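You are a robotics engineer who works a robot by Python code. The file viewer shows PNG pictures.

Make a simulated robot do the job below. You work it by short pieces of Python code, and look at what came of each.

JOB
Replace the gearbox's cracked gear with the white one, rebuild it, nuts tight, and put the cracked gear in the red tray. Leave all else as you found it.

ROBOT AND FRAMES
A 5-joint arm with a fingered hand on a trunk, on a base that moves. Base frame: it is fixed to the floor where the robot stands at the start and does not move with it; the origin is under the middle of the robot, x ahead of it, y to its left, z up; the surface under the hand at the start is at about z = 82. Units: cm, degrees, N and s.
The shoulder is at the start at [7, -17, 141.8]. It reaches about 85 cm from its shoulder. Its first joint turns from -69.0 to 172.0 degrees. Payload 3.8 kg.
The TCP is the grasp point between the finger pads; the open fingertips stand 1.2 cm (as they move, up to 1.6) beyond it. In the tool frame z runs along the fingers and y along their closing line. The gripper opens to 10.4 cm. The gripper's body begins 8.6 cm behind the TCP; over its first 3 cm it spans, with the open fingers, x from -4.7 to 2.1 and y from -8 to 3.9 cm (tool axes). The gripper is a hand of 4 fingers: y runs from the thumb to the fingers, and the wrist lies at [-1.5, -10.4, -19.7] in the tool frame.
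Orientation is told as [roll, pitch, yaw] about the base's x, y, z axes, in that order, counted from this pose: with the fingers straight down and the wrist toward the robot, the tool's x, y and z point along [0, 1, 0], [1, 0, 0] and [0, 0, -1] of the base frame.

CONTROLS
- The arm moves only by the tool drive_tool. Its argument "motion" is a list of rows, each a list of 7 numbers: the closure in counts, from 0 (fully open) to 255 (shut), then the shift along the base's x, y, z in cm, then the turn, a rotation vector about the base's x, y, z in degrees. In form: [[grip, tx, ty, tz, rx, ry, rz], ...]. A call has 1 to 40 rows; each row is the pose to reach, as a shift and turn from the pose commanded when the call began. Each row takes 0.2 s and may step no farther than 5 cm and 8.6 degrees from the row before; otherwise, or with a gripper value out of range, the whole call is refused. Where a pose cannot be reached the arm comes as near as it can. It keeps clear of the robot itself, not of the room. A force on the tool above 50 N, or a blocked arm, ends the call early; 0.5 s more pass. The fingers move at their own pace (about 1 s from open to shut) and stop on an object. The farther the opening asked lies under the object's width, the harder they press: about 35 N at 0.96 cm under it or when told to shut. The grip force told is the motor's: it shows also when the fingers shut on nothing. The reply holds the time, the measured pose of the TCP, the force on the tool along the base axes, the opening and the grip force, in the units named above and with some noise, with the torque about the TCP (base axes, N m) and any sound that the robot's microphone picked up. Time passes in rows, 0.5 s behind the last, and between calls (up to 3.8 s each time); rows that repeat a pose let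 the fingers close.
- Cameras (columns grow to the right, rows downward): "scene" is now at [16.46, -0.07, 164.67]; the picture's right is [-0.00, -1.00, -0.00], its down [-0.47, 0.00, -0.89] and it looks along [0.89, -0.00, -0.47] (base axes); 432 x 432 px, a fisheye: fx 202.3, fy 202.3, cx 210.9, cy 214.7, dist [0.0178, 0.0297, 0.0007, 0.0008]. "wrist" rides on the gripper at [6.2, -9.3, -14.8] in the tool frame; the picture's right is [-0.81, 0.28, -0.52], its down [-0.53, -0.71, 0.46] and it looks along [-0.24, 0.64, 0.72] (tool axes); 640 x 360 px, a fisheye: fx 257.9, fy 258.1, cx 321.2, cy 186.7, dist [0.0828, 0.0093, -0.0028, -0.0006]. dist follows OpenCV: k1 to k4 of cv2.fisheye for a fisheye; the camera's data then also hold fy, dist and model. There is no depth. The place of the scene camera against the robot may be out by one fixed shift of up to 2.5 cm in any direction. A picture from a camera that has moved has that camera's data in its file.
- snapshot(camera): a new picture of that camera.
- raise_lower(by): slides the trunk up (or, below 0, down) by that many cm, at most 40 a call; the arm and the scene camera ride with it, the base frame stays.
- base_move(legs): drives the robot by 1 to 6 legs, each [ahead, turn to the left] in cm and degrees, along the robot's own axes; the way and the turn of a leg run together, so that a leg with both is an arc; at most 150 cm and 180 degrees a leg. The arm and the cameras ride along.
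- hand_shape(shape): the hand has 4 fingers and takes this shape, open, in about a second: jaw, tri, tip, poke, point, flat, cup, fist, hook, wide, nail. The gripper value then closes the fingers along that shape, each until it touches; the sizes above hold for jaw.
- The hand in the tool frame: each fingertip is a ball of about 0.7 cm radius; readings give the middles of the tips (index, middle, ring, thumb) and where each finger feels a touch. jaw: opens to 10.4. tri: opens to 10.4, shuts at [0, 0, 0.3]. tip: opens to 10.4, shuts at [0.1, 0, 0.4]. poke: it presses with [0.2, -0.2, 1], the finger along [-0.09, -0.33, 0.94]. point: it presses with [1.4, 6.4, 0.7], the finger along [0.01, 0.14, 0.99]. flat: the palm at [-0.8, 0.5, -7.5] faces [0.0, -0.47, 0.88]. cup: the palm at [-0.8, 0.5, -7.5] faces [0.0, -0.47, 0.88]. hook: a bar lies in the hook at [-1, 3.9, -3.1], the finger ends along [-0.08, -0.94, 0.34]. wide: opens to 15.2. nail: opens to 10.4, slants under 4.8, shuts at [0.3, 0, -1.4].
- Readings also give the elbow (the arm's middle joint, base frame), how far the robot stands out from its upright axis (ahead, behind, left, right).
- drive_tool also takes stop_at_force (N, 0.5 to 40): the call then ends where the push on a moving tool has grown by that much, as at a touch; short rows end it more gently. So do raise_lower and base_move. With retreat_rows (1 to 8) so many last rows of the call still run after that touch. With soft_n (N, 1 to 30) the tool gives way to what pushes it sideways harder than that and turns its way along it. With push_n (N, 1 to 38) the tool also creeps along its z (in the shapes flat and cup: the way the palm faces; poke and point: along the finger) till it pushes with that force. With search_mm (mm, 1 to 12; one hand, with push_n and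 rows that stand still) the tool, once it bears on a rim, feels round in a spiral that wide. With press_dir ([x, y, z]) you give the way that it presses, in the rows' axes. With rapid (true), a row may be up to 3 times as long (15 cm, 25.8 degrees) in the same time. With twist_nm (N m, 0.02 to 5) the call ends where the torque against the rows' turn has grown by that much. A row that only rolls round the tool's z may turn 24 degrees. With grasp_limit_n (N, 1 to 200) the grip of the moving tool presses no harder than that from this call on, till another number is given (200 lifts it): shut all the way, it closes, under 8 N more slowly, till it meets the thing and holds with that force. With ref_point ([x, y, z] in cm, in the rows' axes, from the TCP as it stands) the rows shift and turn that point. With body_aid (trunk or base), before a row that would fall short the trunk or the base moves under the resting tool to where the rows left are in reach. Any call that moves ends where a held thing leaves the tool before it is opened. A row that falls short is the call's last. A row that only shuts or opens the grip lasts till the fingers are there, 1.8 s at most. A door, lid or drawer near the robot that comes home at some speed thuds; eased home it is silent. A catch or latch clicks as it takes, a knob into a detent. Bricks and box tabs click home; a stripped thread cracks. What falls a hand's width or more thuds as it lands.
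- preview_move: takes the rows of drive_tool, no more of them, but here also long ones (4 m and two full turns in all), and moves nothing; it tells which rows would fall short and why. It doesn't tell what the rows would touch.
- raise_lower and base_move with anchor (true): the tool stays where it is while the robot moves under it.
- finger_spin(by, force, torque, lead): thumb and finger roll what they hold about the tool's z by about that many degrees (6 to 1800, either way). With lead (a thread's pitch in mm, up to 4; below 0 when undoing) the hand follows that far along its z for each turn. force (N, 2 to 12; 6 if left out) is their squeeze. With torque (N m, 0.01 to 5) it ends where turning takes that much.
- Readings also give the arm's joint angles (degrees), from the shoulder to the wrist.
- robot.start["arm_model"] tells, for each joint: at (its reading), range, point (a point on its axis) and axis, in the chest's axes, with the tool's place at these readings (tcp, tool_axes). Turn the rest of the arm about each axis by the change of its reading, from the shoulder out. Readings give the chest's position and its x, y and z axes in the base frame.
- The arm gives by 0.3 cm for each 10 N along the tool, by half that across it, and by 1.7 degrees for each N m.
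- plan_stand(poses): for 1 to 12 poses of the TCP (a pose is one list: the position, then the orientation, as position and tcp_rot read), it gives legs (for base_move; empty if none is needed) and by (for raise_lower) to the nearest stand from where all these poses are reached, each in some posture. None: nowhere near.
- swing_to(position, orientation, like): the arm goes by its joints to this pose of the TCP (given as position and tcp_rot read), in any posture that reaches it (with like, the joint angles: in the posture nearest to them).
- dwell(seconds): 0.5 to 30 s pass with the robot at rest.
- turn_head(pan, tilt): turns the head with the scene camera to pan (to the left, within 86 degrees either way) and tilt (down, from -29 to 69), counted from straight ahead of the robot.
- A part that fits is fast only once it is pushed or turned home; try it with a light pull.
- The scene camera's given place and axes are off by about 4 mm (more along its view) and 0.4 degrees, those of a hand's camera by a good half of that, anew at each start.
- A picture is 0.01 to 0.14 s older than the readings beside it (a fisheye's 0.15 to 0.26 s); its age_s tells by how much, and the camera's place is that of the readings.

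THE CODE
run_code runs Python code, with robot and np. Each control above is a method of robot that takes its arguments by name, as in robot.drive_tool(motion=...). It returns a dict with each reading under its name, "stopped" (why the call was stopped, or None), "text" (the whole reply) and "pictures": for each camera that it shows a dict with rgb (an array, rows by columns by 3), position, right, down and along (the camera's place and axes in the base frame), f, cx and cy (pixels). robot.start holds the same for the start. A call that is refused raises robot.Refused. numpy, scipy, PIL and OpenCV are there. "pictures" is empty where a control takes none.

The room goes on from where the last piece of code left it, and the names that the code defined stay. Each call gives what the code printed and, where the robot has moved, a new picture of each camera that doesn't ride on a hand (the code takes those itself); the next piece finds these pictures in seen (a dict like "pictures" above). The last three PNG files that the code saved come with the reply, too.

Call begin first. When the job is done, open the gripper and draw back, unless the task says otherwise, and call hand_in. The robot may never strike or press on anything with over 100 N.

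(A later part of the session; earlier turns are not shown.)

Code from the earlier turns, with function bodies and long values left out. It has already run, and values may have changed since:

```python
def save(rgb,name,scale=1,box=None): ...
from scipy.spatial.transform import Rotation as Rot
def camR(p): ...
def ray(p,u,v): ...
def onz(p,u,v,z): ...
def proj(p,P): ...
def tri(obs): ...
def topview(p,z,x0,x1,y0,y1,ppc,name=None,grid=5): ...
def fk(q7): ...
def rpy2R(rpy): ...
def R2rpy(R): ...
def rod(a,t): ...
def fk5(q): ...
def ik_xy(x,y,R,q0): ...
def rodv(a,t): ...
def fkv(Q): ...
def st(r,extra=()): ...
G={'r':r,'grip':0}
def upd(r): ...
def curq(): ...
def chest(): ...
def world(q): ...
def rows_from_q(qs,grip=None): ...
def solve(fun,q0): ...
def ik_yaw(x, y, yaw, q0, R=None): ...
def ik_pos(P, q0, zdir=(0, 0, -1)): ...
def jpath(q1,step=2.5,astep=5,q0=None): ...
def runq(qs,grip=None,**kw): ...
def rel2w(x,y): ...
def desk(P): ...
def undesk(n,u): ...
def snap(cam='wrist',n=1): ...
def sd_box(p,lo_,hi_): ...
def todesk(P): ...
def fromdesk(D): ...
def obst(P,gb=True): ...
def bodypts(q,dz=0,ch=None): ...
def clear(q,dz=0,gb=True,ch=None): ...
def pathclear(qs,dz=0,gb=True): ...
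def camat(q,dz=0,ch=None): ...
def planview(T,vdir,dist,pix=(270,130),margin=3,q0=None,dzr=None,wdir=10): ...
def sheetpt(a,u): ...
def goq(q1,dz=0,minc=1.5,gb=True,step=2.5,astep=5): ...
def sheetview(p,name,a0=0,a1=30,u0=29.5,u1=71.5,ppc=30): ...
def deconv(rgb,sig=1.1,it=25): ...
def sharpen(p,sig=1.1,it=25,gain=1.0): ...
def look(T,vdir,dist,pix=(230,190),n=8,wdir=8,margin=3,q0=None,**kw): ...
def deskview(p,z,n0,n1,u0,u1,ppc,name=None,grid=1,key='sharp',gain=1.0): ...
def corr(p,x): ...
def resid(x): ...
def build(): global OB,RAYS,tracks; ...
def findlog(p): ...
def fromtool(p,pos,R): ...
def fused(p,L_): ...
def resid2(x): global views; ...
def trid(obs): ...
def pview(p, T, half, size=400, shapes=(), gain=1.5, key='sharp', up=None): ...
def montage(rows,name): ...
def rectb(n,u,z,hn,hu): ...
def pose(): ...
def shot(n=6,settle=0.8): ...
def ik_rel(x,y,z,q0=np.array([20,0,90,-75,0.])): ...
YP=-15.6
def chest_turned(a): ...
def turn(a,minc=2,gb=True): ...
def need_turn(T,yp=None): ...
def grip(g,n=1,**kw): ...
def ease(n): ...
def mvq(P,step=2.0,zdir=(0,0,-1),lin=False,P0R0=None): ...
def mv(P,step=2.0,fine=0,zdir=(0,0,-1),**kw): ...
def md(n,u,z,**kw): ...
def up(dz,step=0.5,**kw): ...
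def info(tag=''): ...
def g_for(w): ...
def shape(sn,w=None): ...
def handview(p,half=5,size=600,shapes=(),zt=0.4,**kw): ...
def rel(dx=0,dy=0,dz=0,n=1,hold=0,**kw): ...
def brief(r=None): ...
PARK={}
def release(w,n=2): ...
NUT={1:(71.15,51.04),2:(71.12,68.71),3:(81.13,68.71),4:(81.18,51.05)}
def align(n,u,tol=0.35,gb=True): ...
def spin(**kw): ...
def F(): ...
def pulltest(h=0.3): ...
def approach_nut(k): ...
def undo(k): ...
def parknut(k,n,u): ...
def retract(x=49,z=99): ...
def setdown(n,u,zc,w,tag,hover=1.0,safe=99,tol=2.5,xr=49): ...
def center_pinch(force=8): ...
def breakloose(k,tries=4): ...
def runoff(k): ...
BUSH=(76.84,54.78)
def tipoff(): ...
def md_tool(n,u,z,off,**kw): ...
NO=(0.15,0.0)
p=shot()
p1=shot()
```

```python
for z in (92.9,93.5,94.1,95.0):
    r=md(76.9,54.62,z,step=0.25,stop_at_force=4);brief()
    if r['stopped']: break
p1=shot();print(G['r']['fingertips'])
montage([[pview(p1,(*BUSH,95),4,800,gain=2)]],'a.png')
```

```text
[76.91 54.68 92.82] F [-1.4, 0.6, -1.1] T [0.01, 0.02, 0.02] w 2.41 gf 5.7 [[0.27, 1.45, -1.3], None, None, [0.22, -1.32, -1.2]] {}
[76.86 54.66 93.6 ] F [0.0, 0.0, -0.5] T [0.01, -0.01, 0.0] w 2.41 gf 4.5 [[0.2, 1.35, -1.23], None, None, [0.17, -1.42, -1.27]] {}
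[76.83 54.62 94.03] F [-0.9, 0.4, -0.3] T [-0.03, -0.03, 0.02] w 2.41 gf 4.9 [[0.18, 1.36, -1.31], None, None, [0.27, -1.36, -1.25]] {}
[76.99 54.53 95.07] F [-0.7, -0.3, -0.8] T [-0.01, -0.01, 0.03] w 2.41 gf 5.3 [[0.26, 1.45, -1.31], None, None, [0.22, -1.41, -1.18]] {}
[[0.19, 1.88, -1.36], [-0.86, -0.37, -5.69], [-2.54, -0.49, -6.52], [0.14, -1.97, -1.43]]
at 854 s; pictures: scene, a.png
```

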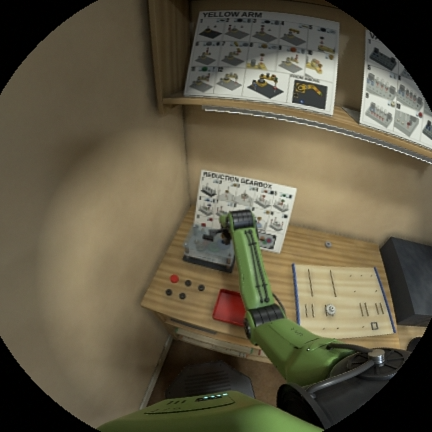

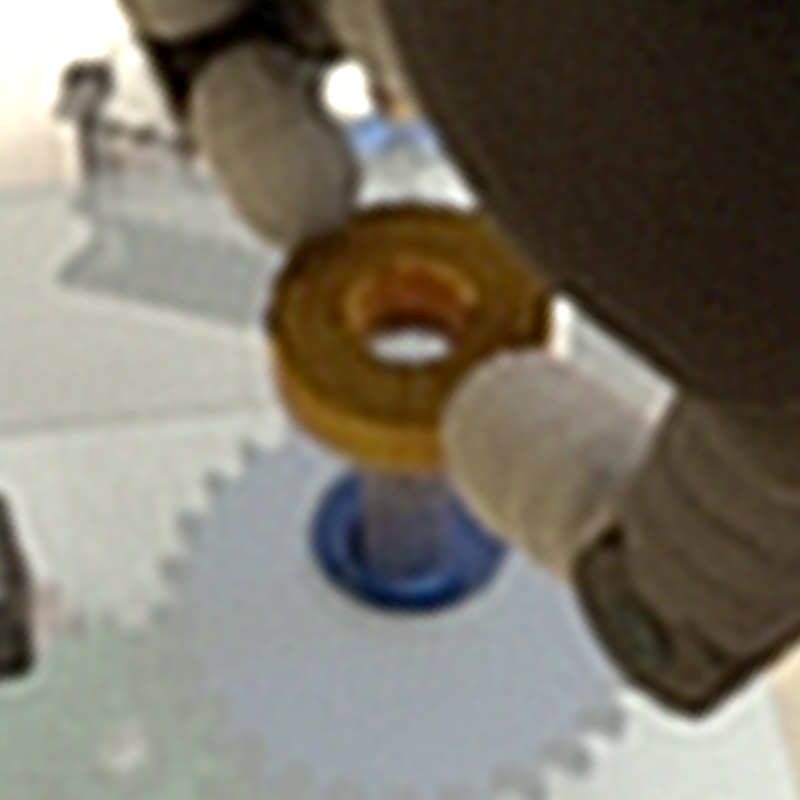

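```python
md(76.9,54.6,99.5);pb0=shot();retract(52,101)
turn(-25);p=shot();brief();pr1=p
deskview(p,82,42,86,14,60,22,'a.png',grid=2,gain=1.4)
deskview(p,84.5,42,66,30,60,30,'b.png',grid=2,gain=1.4)
```

```text
[ 65.8   26.32 100.95] F [0.07, -0.13, -0.41] T [0.0, 0.03, -0.02] w 2.38 gf 5.3 [[0.2, 1.39, -1.22], None, None, [0.2, -1.36, -1.35]] {}
at 862 s; pictures: scene, a.png, b.png
```

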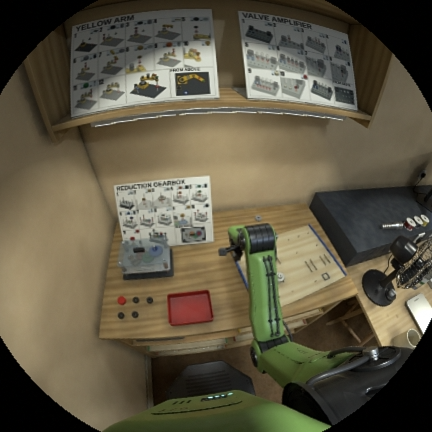

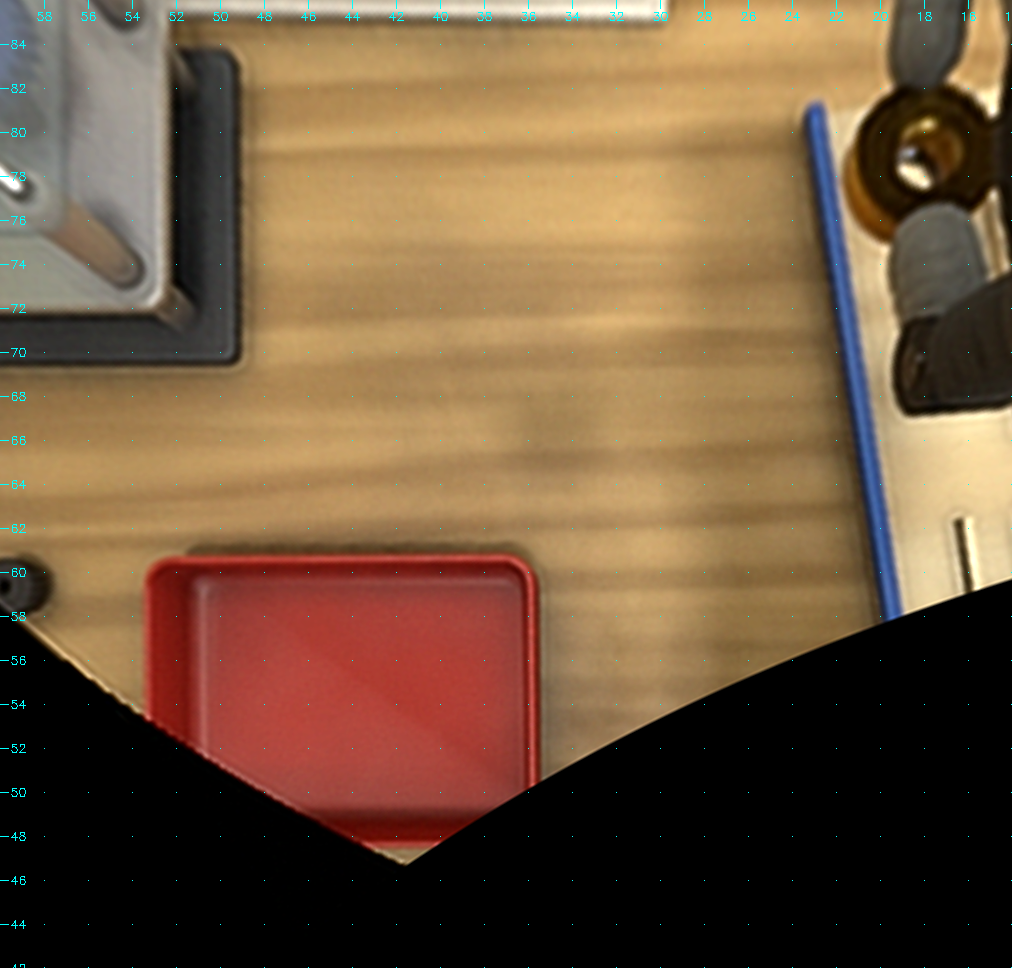

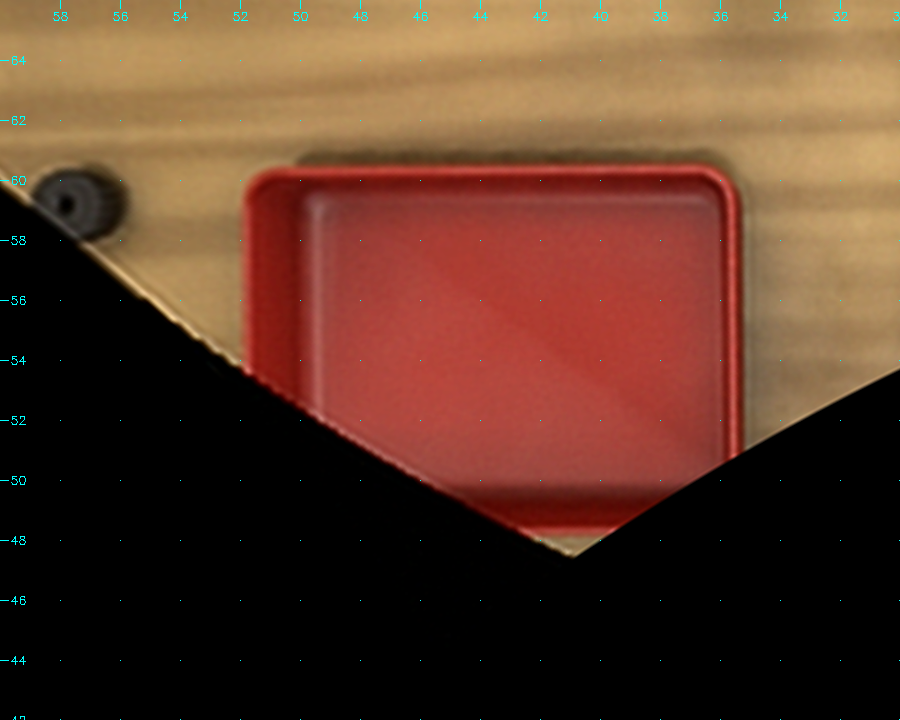

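```python
p,c=setdown(53.3,58.7,81.75,3.7,'bush',xr=46)
montage([[pview(pb0,(*BUSH,93.5),3,600,gain=2,shapes=[(*BUSH,92.65,1.05),(*BUSH,94.6,0.5)]),pview(p,(c[0],c[1],83),4,600,gain=2.5,shapes=[(c[0],c[1],83.1,1.4)])]],'a.png')
```

```text
heading [26.31, 34.45, 25.4] left 0.2
STOPPED: stopped in row 6: the force on the tool changed by as much as was asked; the commanded pose now lies on the row's line, as far along as the tool got
[53.42 58.73 82.26] F [-0.1, -0.6, 0.2] T [0.0, 0.0, -0.04] w 2.34 gf 5.1 [[0.25, 1.36, -1.02], None, None, [0.09, -1.33, -0.78]] {'stopped in row 6': "the force on the tool changed by as much as was asked; the commanded pose now lies on the row's line, as far along as the tool got"}
[53.36 58.83 82.26] F [-0.24, -0.24, -0.05] T [-0.01, 0.03, 0.02] w 3.69 gf 0.0 None {}
at 884 s; pictures: scene, a.png
```

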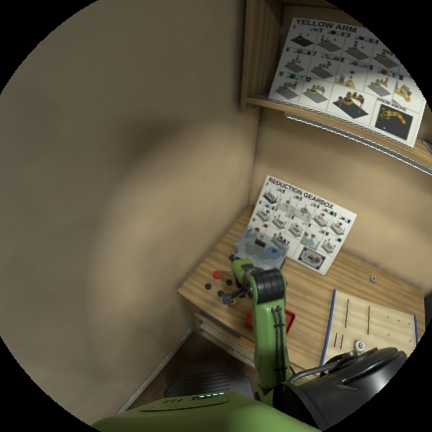

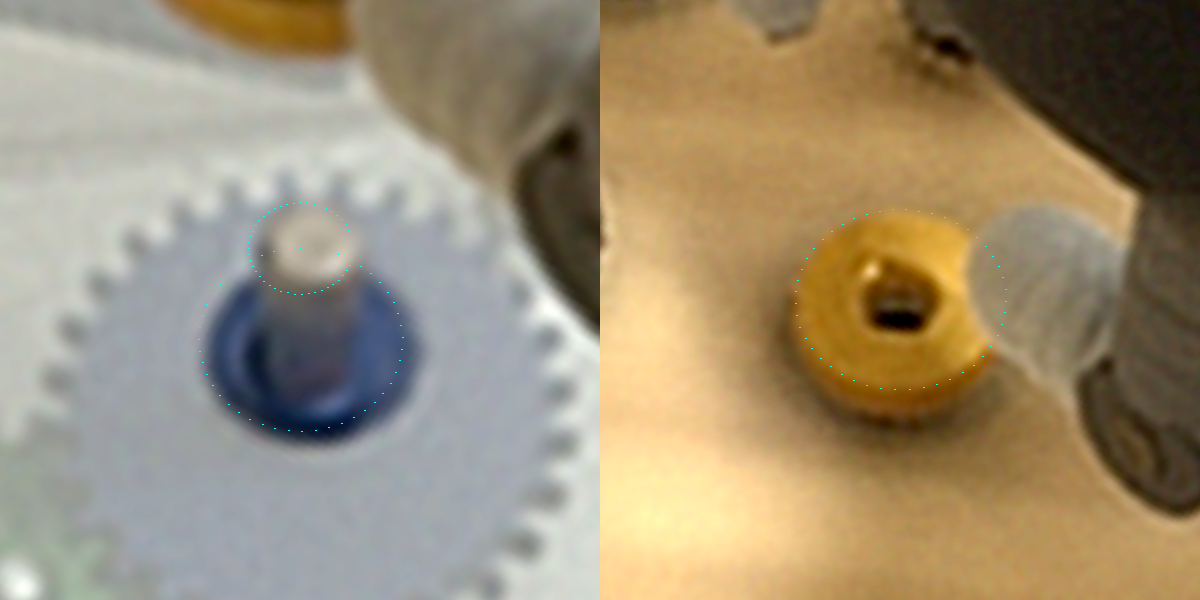

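```python
DY=-19.35
def ik_yaw_ch(x,y,yaw,q0,ch):
    c,A=ch;Rt=rpy2R([0,0,yaw])
    def f(q):
        p,Rq,_=fk5(q);p=c+A@p
        return np.r_[p[0]-x,p[1]-y,30*Rot.from_matrix(A@Rq@Rt.T).as_rotvec()]
    q,e=solve(f,q0);return q,e,fk5(q)[0][2]
h0=G['r']['robot x, y, heading'][2]
for (n,u) in [(76.15,60.3),(76.5,36)]:
  for h in ((30,34,38,42,46,50,55,60) if u>50 else (-8,-4,0,4,10)):
    ch=chest_turned(h-h0);x,y,_=fromdesk([n,u,0]);best=None
    for q0 in ([10,35,85,-55,55],[-20,60,90,-30,80],[25,8,85,-75,10]):
        q,e,z=ik_yaw_ch(x,y,DY,np.array(q0,float),ch)
        if e<0.01: best=q,z;break
    if best is None: print(h,'none');continue
    q,z=best
    d=[ik_yaw_ch(*fromdesk([n+a,u+b,0])[:2],DY+c_,q,ch)[2]-z for a,b,c_ in ((.1,0,0),(0,.1,0),(0,0,.1))]
    dz=(93.9 if u>50 else 83.3)-(ch[0][2]+z)
    print(h,q.round(0),'zrel',round(z,1),'dz/dn,du,dyaw',(np.array(d)*10).round(2),'trunk',round(dz,1),{k:v for k,v in clear(q,dz,False,ch).items() if k not in('wallB',)})
```

```text
30 none
34 [  22.   29.  105. -102.   48.] zrel -32.3 dz/dn,du,dyaw [-1.74  4.96 -1.88] trunk -10.1 {'desk': (10.6, 1), 'wallL': (10.0, 9), 'shelf': (16.7, 11), 'tray': (7.2, 12), 'sheet': (7.3, 1)}
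38 [ 10.  31.  96. -86.  57.] zrel -42.5 dz/dn,du,dyaw [-1.02  2.17 -0.88] trunk 0.1 {'desk': (10.6, 1), 'wallL': (10.0, 9), 'shelf': (16.7, 11), 'tray': (12.5, 0), 'sheet': (7.3, 1)}
42 [  5.  33.  89. -76.  64.] zrel -48.6 dz/dn,du,dyaw [-0.87  1.48 -0.61] trunk 6.2 {'desk': (10.6, 1), 'wallL': (10.0, 9), 'shelf': (16.7, 11), 'tray': (12.5, 0), 'sheet': (7.3, 1)}
46 [  1.  34.  82. -68.  70.] zrel -53.1 dz/dn,du,dyaw [-0.8   1.1  -0.46] trunk 10.7 {'desk': (10.6, 1), 'wallL': (10.0, 9), 'shelf': (16.7, 11), 'tray': (12.5, 0), 'sheet': (7.3, 1)}
50 [ -2.  36.  75. -61.  75.] zrel -56.8 dz/dn,du,dyaw [-0.76  0.84 -0.34] trunk 14.4 {'desk': (10.6, 1), 'wallL': (10.0, 9), 'shelf': (16.7, 11), 'tray': (12.5, 0), 'sheet': (7.3, 1)}
55 [ -5.  37.  67. -54.  81.] zrel -60.4 dz/dn,du,dyaw [-0.72  0.6  -0.23] trunk 18.0 {'desk': (10.6, 1), 'wallL': (10.0, 9), 'shelf': (16.7, 11), 'tray': (12.5, 0), 'sheet': (7.3, 1)}
60 [ -8.  37.  59. -47.  86.] zrel -63.4 dz/dn,du,dyaw [-0.68  0.41 -0.13] trunk 21.0 {'desk': (10.6, 1), 'wallL': (10.0, 9), 'shelf': (16.2, 14), 'tray': (12.5, 0), 'sheet': (7.3, 1)}
-8 none
-4 none
0 [ 21.  12.  99. -85.  19.] zrel -37.9 dz/dn,du,dyaw [-0.99  7.57 -3.83] trunk -15.1 {'desk': (-0.0, 1), 'wallL': (34.3, 9), 'shelf': (25.4, 11), 'tray': (5.9, 13), 'sheet': (1.7, 1)}
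4 [ 13.  15.  86. -66.  25.] zrel -48.9 dz/dn,du,dyaw [-0.86  4.   -2.4 ] trunk -4.1 {'desk': (-0.0, 1), 'wallL': (34.3, 9), 'shelf': (25.4, 11), 'tray': (8.0, 0), 'sheet': (1.7, 1)}
10 [  9.  19.  73. -50.  32.] zrel -57.2 dz/dn,du,dyaw [-0.92  2.61 -1.78] trunk 4.2 {'desk': (-0.0, 1), 'wallL': (34.3, 9), 'shelf': (25.4, 11), 'tray': (8.0, 0), 'sheet': (1.7, 1)}
at 884 s; pictures: none, as the robot has not moved
```

```python
def lift(dz,**kw):
    r=upd(robot.raise_lower(by=float(dz),**kw));return upd(robot.dwell(seconds=0.8))
def pose_avg():
    return pose()
def q_for(n,u,yaw,R=None):
    "joint target for desk (n,u), world yaw; corrected by the model's present error"
    P0,Rf=pose();q=curq();Pm,Rm,_=world(q);T=fromdesk([n,u,0])+(Pm-P0)
    Rt=(rpy2R([0,0,yaw]) if R is None else R)@Rf.T@Rm
    q1,e=ik_yaw(T[0],T[1],None,q,Rt);assert e<0.02,e
    return q1,P0[2]+world(q1)[0][2]-Pm[2]
def xyyaw(n,u,yaw,R=None,step=1.0,maxdz=3,**kw):
    q1,z=q_for(n,u,yaw,R);z0=pose()[0][2]
    assert abs(z-z0)<maxdz,('z would change',z-z0)
    runq(jpath(q1,step,2),**kw);return upd(robot.dwell(seconds=0.7))
def yawnow(): return R2rpy(pose()[1])[2]
shape('tri',3.2)
h0=G['r']['robot x, y, heading'][2]
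x,y,_=fromdesk([76.15,60.3,0]);qc,e,z=ik_yaw_ch(x,y,DY,np.array([6,33,90,-78,62.]),chest_turned(41-h0))
r=goq(qc,11);info()
r=turn(41-G['r']['robot x, y, heading'][2]);info()
xyyaw(76.15,60.3,DY);info()
lift(97.5-pose()[0][2]);xyyaw(76.15,60.3,DY);info()
p=shot();HB=[rectb(76.15,61.05,92.65,0.55,2.15),rectb(76.15,61.05,94.25,0.55,2.15)]
montage([[pview(p,(76.15,60.5,94.5),5,800,gain=2,shapes=HB)]],'a.png')
```

```text
t 892.4 desk [ 78.94  42.84 100.44] rpy [  0.2  -0.1 -35.2] F [-1.0, -0.4, 0.0] T [0.02, 0.0, -0.03] w 3.15 gf 0.2 {"joints allow a turn about the tool's z of": [0.0, 0.0]}
 t 894.7 desk [ 75.98  60.47 100.33] rpy [  0.2  -0.1 -19.6] F [0.09, 0.01, -0.11] T [0.01, 0.01, 0.01] w 3.15 gf 0.0 {}
 t 895.9 desk [76.24 60.25 99.8 ] rpy [  0.2  -0.  -19.6] F [0.17, -0.18, 0.0] T [-0.02, 0.0, -0.01] w 3.15 gf 0.0 {}
 t 899.1 desk [76.1  60.28 97.61] rpy [ -0.1   0.1 -19.2] F [0.04, -0.02, 0.22] T [-0.01, -0.03, 0.0] w 3.15 gf 0.0 {}
at 900 s; pictures: scene, a.png
```

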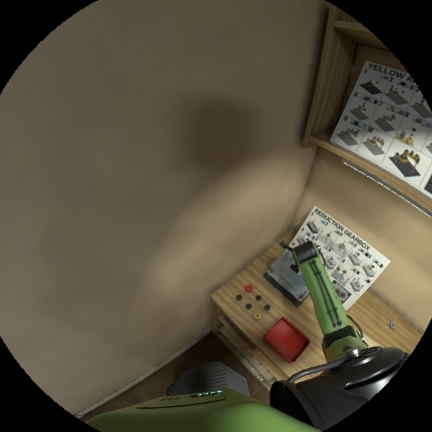

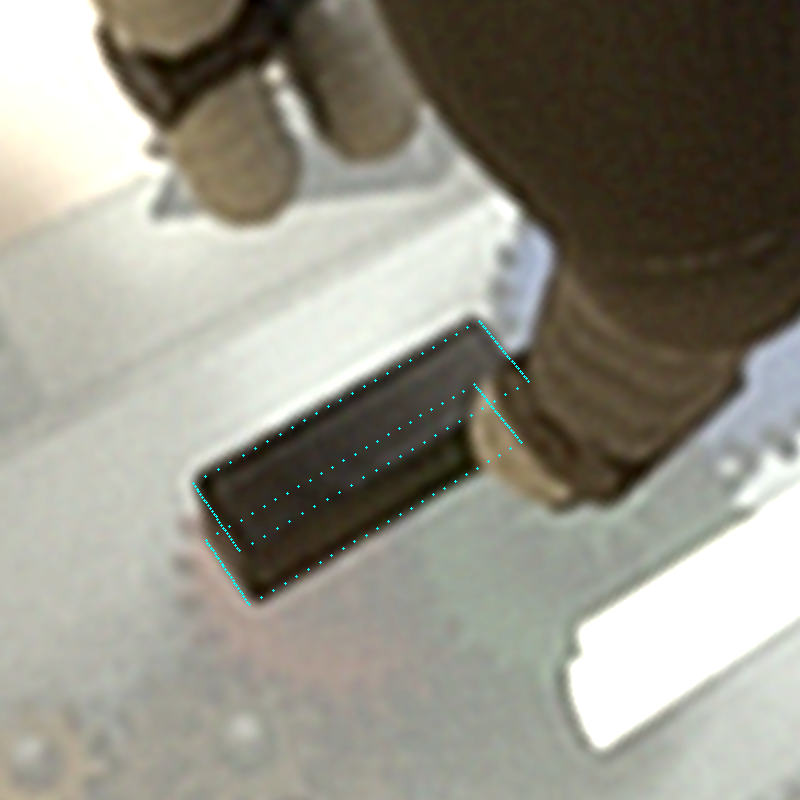

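```python
xyyaw(76.15,60.45,DY);lift(94.0-pose()[0][2],stop_at_force=4);info()
grip(g_for(0.2),4,grasp_limit_n=14);upd(robot.dwell(seconds=0.8));info();print(G['r']['fingertips'])
pc0=shot();COV0=dict(P=pc0['P'],R=pc0['R'],tips=G['r']['fingertips'],touch=G['r'].get('touch'))
lift(0.5,stop_at_force=6);info()
p=shot()
COVSH=[rectb(76.15,59.85,92.65,6.2,10.05)]
montage([[pview(q_,(76.15,61,93),11,700,gain=1.6,shapes=COVSH) for q_ in (pc0,p)]],'a.png')
```

```text
t 905.0 desk [76.04 60.38 94.08] rpy [ -0.2   0.  -19.3] F [-0.37, -0.13, 0.01] T [-0.02, 0.02, 0.03] w 3.15 gf 0.0 {}
 t 907.7 desk [76.07 60.4  94.05] rpy [ -0.1   0.  -19.4] F [0.61, 0.7, -0.19] T [0.01, -0.03, -0.01] w 0.89 gf 14.4 {'touch': [[0.9, 0.79, 0.45], [-0.9, 0.7, 0.35], None, [-0.04, -0.71, 0.33]]}
[[0.96, 1.04, 0.49], [-0.92, 1.14, 0.39], [-2.5, -0.52, -6.65], [-0.05, -1.18, 0.18]]
 t 910.1 desk [76.19 60.41 94.47] rpy [ -0.1  -0.  -19.3] F [-0.09, -0.11, -1.68] T [0.0, 0.01, -0.06] w 0.89 gf 14.0 {'touch': [[0.91, 0.72, 0.43], [-0.97, 0.62, 0.37], None, [0.08, -0.69, 0.38]]}
at 911 s; pictures: scene, a.png
```

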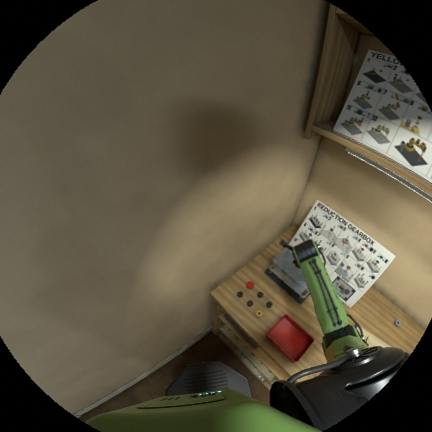

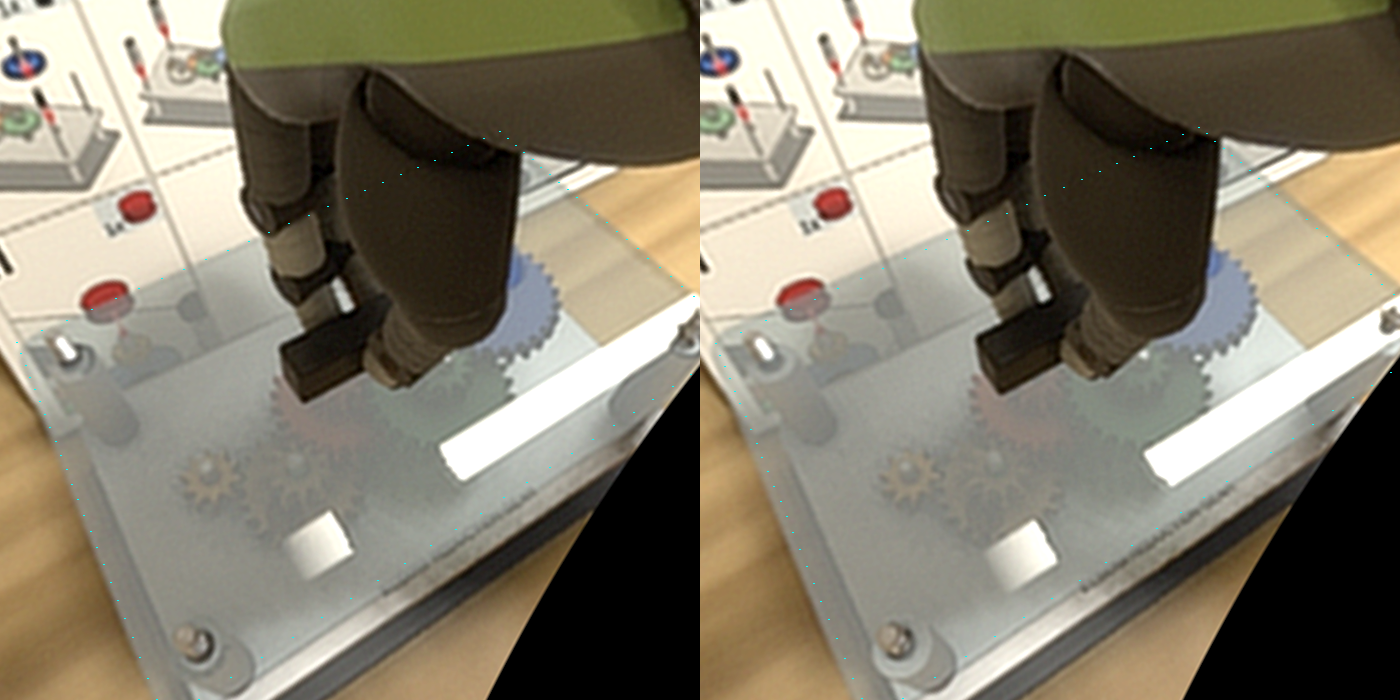

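```python
lift(1.2,stop_at_force=3);info();pc1=shot()
lift(2.5,stop_at_force=3);info();pc2=shot()
def covsh(p):
    # cover outline if rigidly held as at the pick-up
    out=[]
    for poly in COVSH+[[(n+0.37*np.cos(t),u+0.37*np.sin(t),92.65) for t in np.linspace(0,6.29,3)] for n,u in NUT.values()][:0]:
        W=fromdesk(poly);out.append(todesk(p['P']+((W-COV0['P'])@COV0['R'])@p['R'].T))
    return out
montage([[pview(q_,(76.15,61,94),11,700,gain=1.6,shapes=covsh(q_)) for q_ in (pc1,pc2)]],'a.png')
print(G['r']['trunk travel left (down, up)'])
```

```text
t 913.1 desk [76.13 60.49 95.67] rpy [ -0.1   0.1 -19.3] F [0.18, -0.26, -1.35] T [-0.04, -0.03, -0.03] w 0.85 gf 13.8 {'touch': [[0.79, 0.68, 0.35], [-0.89, 0.73, 0.44], None, [-0.06, -0.76, 0.33]]}
 t 916.9 desk [76.18 60.44 98.26] rpy [ -0.2  -0.1 -19.3] F [-0.32, 0.03, -1.16] T [0.04, 0.03, 0.02] w 0.84 gf 13.5 {'touch': [[0.83, 0.65, 0.35], [-0.85, 0.63, 0.38], None, [-0.09, -0.77, 0.3]]}
[-90.7, 3.3]
at 918 s; pictures: scene, a.png
```

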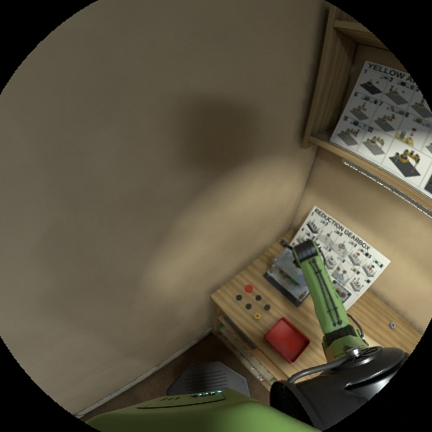

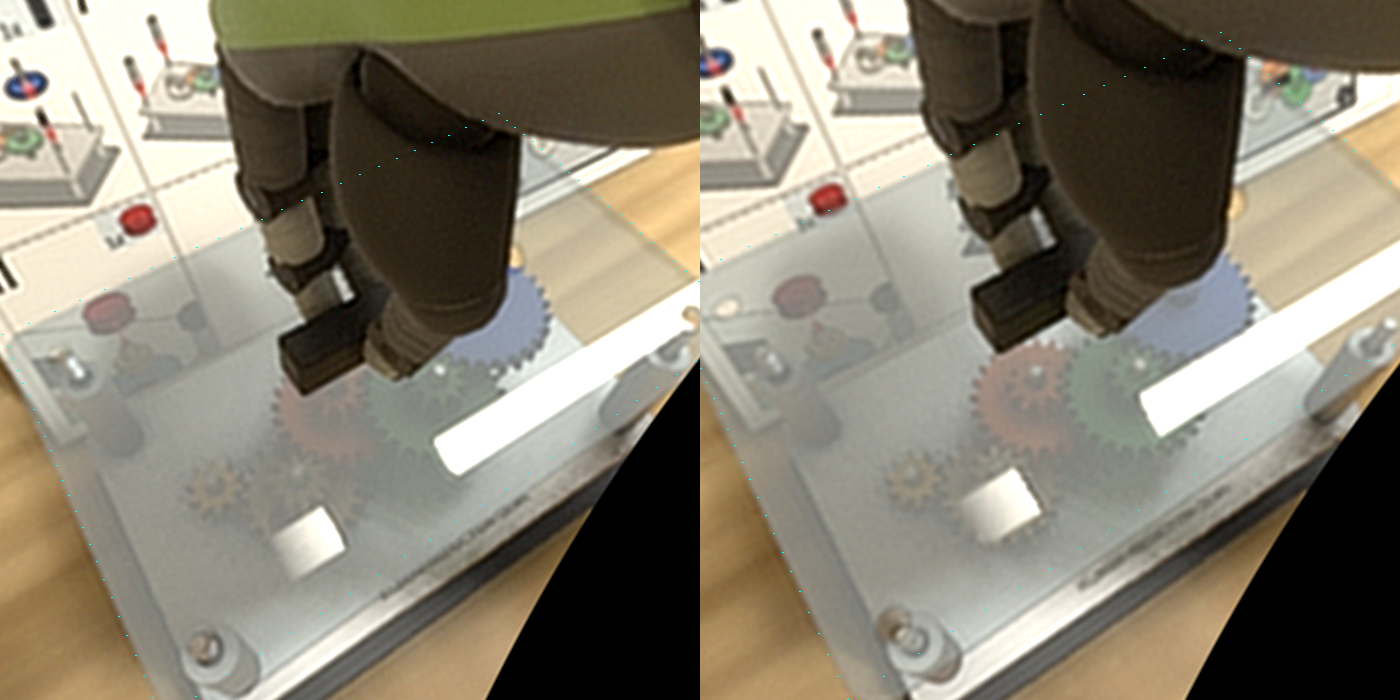

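```python
r=turn(-35);info()
x,y,_=fromdesk([76,36.4,0]);qc2,e,z=ik_yaw_ch(x,y,DY,np.array([12,16,82,-60,27.]),chest())
qs=jpath(qc2,1.5,3);print(e,z,[(todesk(world(q)[0]).round(1).tolist(),R2rpy(world(q)[1]).round(0).tolist()) for q in qs[::3]+[qs[-1]]])
r=runq(qs);xyyaw(76,36.4,DY);info()
p=shot();deskview(p,82,62,88,20,56,25,'a.png',grid=2,gain=1.3);print(clear(curq(),-10))
```

```text
t 920.8 desk [75.92 20.76 98.26] rpy [ -0.3  -0.1 -54.4] F [-0.03, -0.13, -1.51] T [-0.02, -0.01, 0.02] w 0.85 gf 13.6 {'touch': [[0.77, 0.58, 0.46], [-0.94, 0.58, 0.4], None, [0.02, -0.83, 0.29]]}
7.847565390742949e-14 -50.1280594339494 [([75.9, 21.9, 97.8], [-0.0, 0.0, -51.0]), ([75.9, 25.8, 96.6], [-0.0, 2.0, -43.0]), ([76.0, 29.7, 95.8], [-0.0, 2.0, -34.0]), ([76.0, 33.7, 95.3], [0.0, 1.0, -25.0]), ([76.0, 36.4, 95.1], [0.0, 0.0, -19.0])]
 t 925.5 desk [75.97 36.47 94.96] rpy [ -0.1   0.2 -19.3] F [-0.27, 0.21, -1.07] T [-0.02, -0.03, 0.03] w 0.75 gf 13.8 {'touch': [[0.73, 0.55, 0.51], [-0.9, 0.67, 0.36], None, [0.04, -0.82, 0.34]]}
{'desk': (1.6, 1), 'wallL': (33.9, 9), 'wallB': (19.6, 4), 'shelf': (24.1, 11), 'gb': (4.8, 9), 'tray': (7.5, 0), 'sheet': (2.9, 1)}
at 926 s; pictures: scene, a.png
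```

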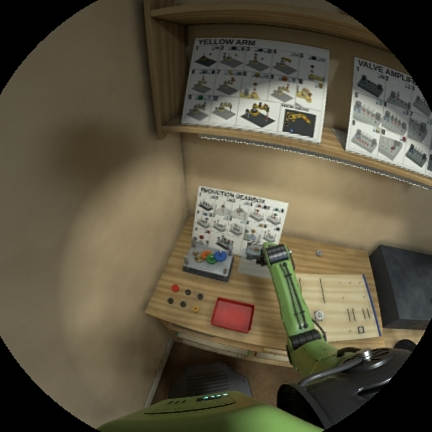

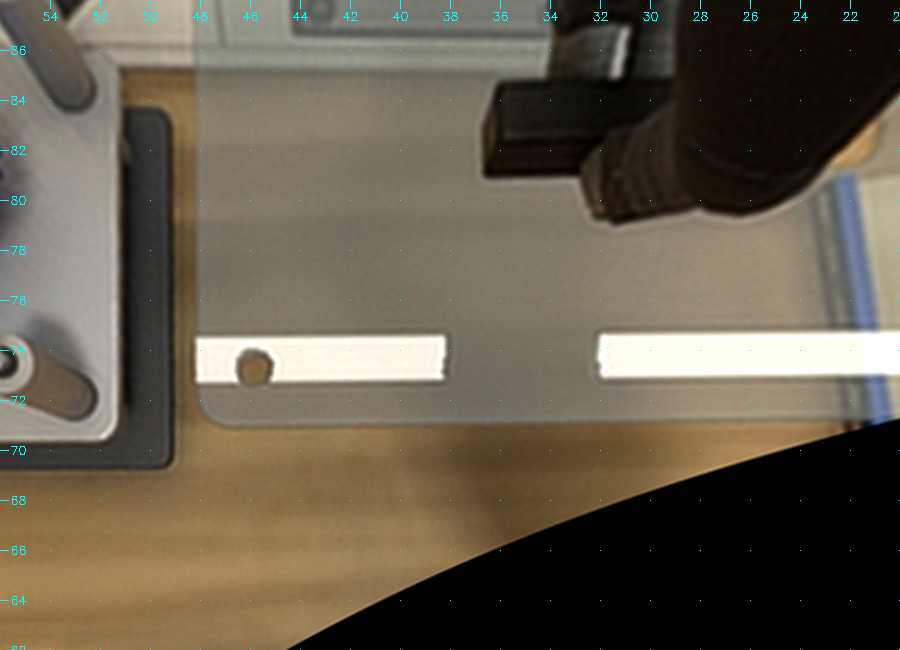

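```python
lift(-10);info()
lift(-1.8,stop_at_force=1.5);info()
p=shot();PARK['cover']=dict(P=p['P'],R=p['R'],head=G['r']['robot x, y, heading'][2],q=curq(),tips=G['r']['fingertips'])
montage([[pview(p,(76,37,83),11,800,gain=1.6,shapes=covsh(p))]],'a.png')
```

```text
t 928.9 desk [76.01 36.38 84.9 ] rpy [ -0.1   0.3 -19.4] F [-0.09, 0.1, -1.61] T [0.04, 0.01, 0.01] w 0.81 gf 13.9 {'touch': [[0.71, 0.64, 0.41], [-0.84, 0.74, 0.42], None, [-0.04, -0.83, 0.39]]}
STOPPED: the force on the tool changed by as much as was asked; the commanded pose is now the measured one
 t 931.1 desk [75.96 36.38 83.92] rpy [ -0.1   0.3 -19.4] F [-0.04, -0.1, -1.14] T [-0.03, 0.01, -0.04] w 0.9 gf 14.5 {'touch': [[0.86, 0.62, 0.41], [-0.95, 0.64, 0.35], None, [-0.03, -0.78, 0.27]]}
at 932 s; pictures: scene, a.png
```

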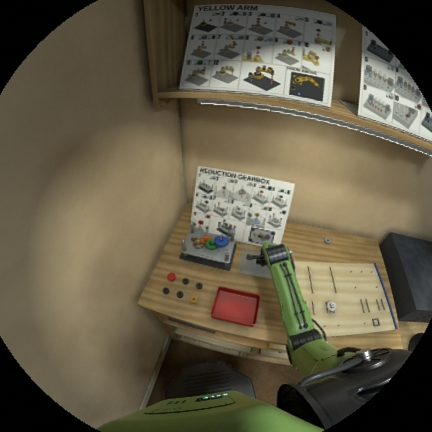

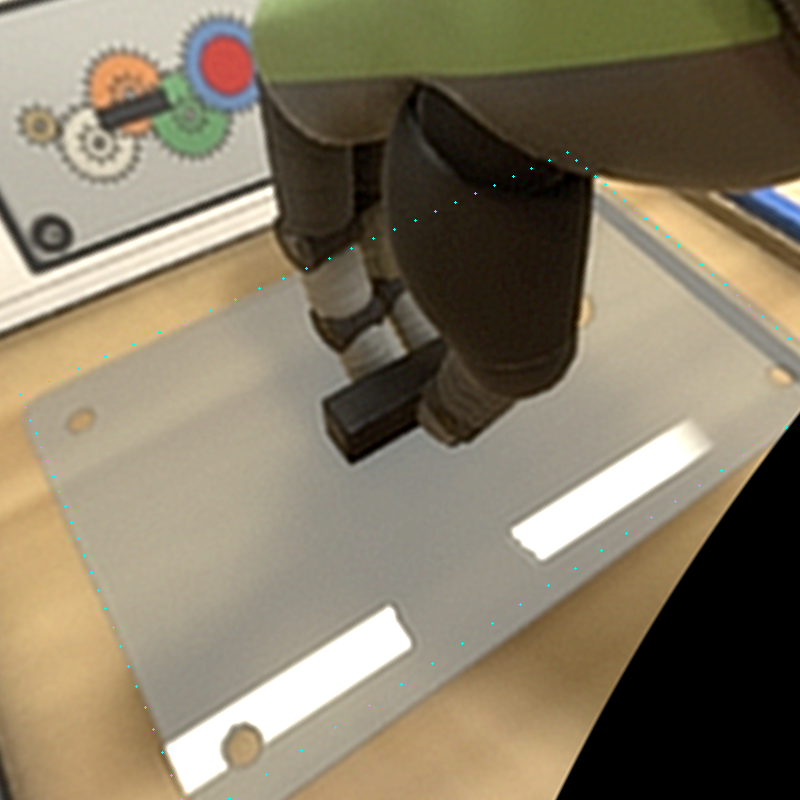

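```python
lift(-0.15);info()
P,R=pose();PARK['cover'].update(P=P,R=R)
release(3.2);info();pcv=shot()
lift(17);info()
shape('tip',3.9)
# back to the planar posture, trunk at 136.4
qh,e=ik_rel(56,YP,-36);r=goq(qh,136.4-G['r']['chest position'][2]);info()
o1=look(fromdesk([75.5,61,89]),fromdesk([0.12,0,-1]),19,pix=(215,200),margin=2.0,wdir=25,n=10)
save(o1['rgb'],'b.png',2)
```

```text
t 933.2 desk [76.02 36.37 83.89] rpy [ -0.1   0.2 -19.4] F [-0.14, -0.42, 1.64] T [-0.03, 0.0, 0.02] w 0.9 gf 14.3 {'touch': [[0.89, 0.61, 0.45], [-0.93, 0.58, 0.28], None, [0.04, -0.82, 0.28]]}
 t 935.2 desk [76.02 36.34 83.81] rpy [ -0.1   0.2 -19.3] F [0.12, -0.11, -0.08] T [0.0, 0.02, -0.03] w 3.2 gf 0.1 {}
SHORT: row 1
 t 939.1 desk [75.98 36.34 98.31] rpy [ -0.2   0.3 -19.3] F [0.11, -0.06, -0.13] T [0.04, -0.02, -0.04] w 3.2 gf 0.1 {}
 t 946.0 desk [ 70.59  50.88 100.54] rpy [0.1 0.  5.7] F [0.4, -0.5, -0.2] T [-0.02, -0.01, -0.03] w 3.99 gf 0.0 {}
view q [  75.4   -2.5   46.4 -100.2  -27.5  -25. ] L 23.2 ang 3 pix [194. 209.] {'desk': (11.2, 1), 'wallL': (13.7, 4), 'wallB': (12.2, 5), 'shelf': (6.8, 11), 'gb': (1.8, 1), 'tray': (13.3, 12), 'sheet': (1.9, 2)}
NO CLEAR PATH {'desk': (-7.1, 1), 'wallL': (13.7, 4), 'wallB': (12.2, 5), 'shelf': (6.8, 11), 'gb': (-8.2, 7), 'tray': (-5.9, 12), 'sheet': (-1.7, 2)} {'desk': (17.8, 12), 'wallL': (13.7, 4), 'wallB': (12.2, 5), 'shelf': (-6.9, 8), 'gb': (4.9, 1), 'tray': (15.0, 12), 'sheet': (10.8, 2)}
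Traceback (most recent call last):
  File "code67", line 10, in <module>
    save(o1['rgb'],'b.png',2)
         ~~^^^^^^^
TypeError: 'NoneType' object is not subscriptable
at 946 s; pictures: scene
```

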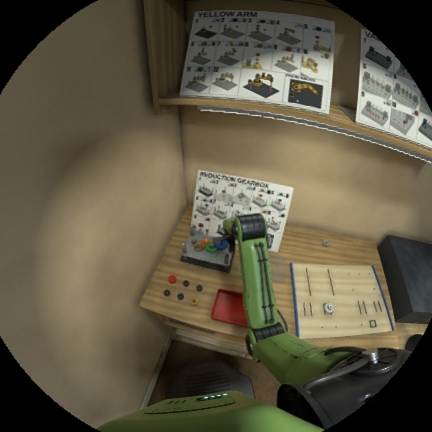

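```python
grip(g_for(6))
md(82,55,97.5);o1=shot(10)
md(76,50,96.5);o2=shot(10)
md(76,50,100)
o3q=planview(fromdesk([75.5,61,89]),fromdesk([1,0.1,-0.55]),19,pix=(230,150),margin=2.5)
deskview(o1,88.5,70,82,50,69,70,'a.png',gain=1.5)
montage([[pview(o2,(75.5,61,89),8,1000,gain=1.5)]],'b.png')
```

```text
view q [  9.2  -9.3  75.7  -8.6 -85.8   7.7] L 20.9 ang 22 pix [212. 153.] {'desk': (12.4, 9), 'wallL': (13.6, 4), 'wallB': (23.9, 2), 'shelf': (25.9, 6), 'gb': (2.4, 1), 'tray': (8.9, 9), 'sheet': (13.8, 1)}
at 953 s; pictures: scene, a.png, b.png
```

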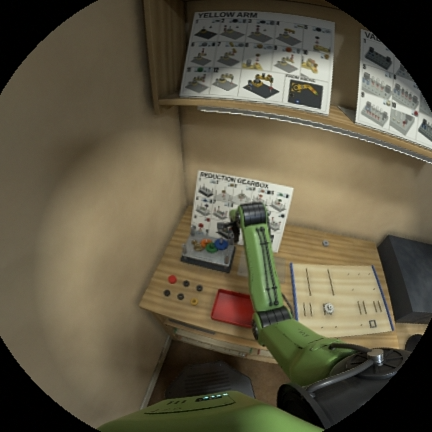

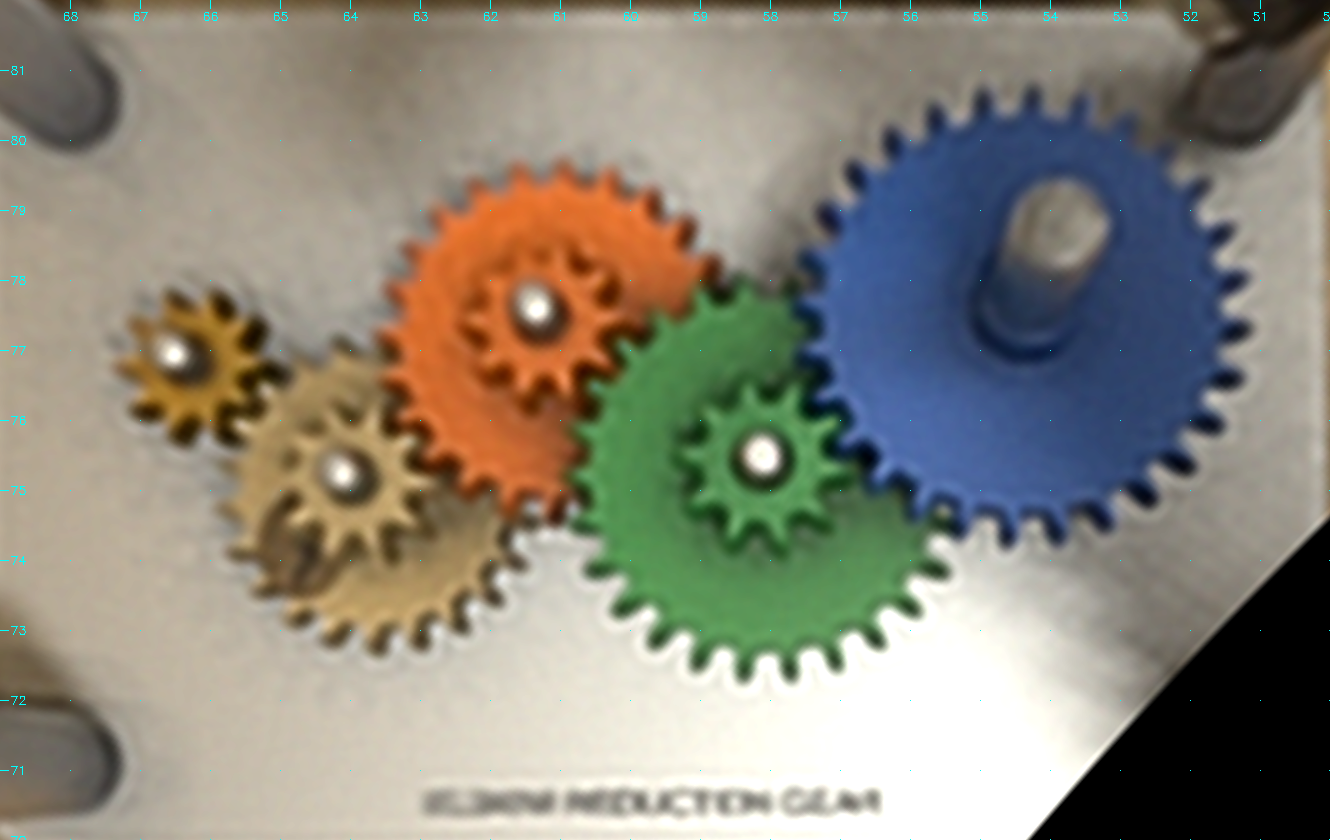

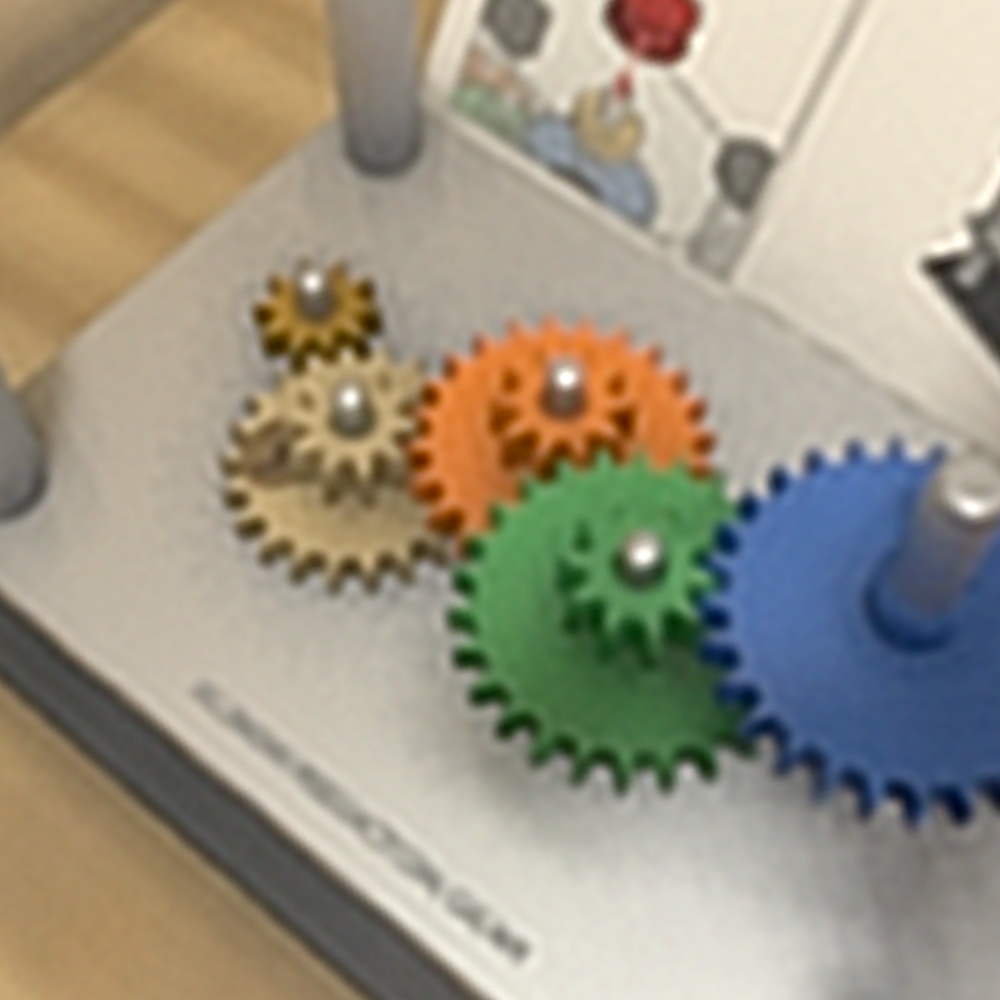

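```python
def goq(q1,dz=0,minc=1.5,gb=True,step=2.5,astep=5):
    qs=jpath(q1,step,astep);tl=G['r']['trunk travel left (down, up)'];best=None
    for d1 in sorted(set([0,dz]+list(np.arange(-30,tl[1]-0.3,2.0))),key=lambda d:abs(d)+abs(dz-d)):
        if d1>tl[1]: continue
        m=min(min(v[0] for v in pathclear(qs,d1,gb).values()),min(v[0] for v in clear(curq(),d1,gb).values()) if d1 else 99)
        if m>minc: best=d1;break
    if best is None: print('NO CLEAR PATH');return None
    if abs(best)>0.2: upd(robot.raise_lower(by=float(best)))
    r=runq(jpath(q1,step,astep))
    if abs(dz-best)>0.2 and not r['stopped']: r=upd(robot.raise_lower(by=float(dz-best)))
    return r
def look(T,vdir,dist,pix=(230,190),n=8,wdir=8,margin=3,q0=None,**kw):
    q1,dz=planview(np.array(T,float),vdir,dist,pix=pix,wdir=wdir,margin=margin,q0=q0)
    if goq(q1,dz,**kw) is None: return None
    return shot(n)
for q0 in (None,np.array([10,20,120,-80,-30.]),np.array([20,0,100,-60,-80.])):
    planview(fromdesk([75.5,61,88.5]),fromdesk([1,0,-0.45]),18,pix=(200,130),margin=2.5,wdir=20,q0=q0)
```

```text
view q [ 15.2   0.7 122.6 -66.  -37.9 -15.5] L 25.9 ang 32 pix [200. 143.] {'desk': (2.5, 12), 'wallL': (22.9, 4), 'wallB': (22.6, 2), 'shelf': (23.5, 6), 'gb': (2.4, 0), 'tray': (3.9, 12), 'sheet': (13.6, 2)}
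view q [  9.    8.5 130.4 -94.7  36.3 -16.2] L 28.9 ang 32 pix [188. 118.] {'desk': (2.5, 12), 'wallL': (29.3, 9), 'wallB': (29.5, 4), 'shelf': (29.7, 11), 'gb': (2.2, 1), 'tray': (2.4, 0), 'sheet': (13.5, 2)}
view q [   5.4  -21.    79.3    3.6 -128.     2.4] L 21.0 ang 17 pix [163. 131.] {'desk': (10.7, 9), 'wallL': (7.5, 5), 'wallB': (28.6, 1), 'shelf': (27.1, 2), 'gb': (2.4, 4), 'tray': (7.2, 9), 'sheet': (17.8, 1)}
at 953 s; pictures: none, as the robot has not moved
```

```python
qback=curq().copy();zback=G['r']['chest position'][2]
o3=look(fromdesk([75.5,61,88.5]),fromdesk([1,0,-0.45]),18,pix=(200,130),margin=2.8,wdir=20,q0=np.array([20,0,100,-60,-80.]),n=10)
if o3:
    montage([[pview(o3,(75.5,60,89.5),9,1200,gain=1.8)]],'a.png')
    print(todesk(o3['position']))
deskview(o2,88.5,70,84,50,70,60,'b.png',gain=1.5);
```

```text
view q [   5.1  -21.    80.2    3.4 -126.6    2.3] L 21.1 ang 17 pix [162. 131.] {'desk': (10.7, 9), 'wallL': (7.8, 5), 'wallB': (28.6, 1), 'shelf': (26.8, 2), 'gb': (2.7, 4), 'tray': (7.3, 9), 'sheet': (17.9, 1)}
SHORT: row 17 (row 17: the arm would meet the robot's body; short by 0.7 cm and 6.0 degrees)
[ 59.29546722  54.59333231 101.95473945]
at 960 s; pictures: scene, a.png, b.png
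```

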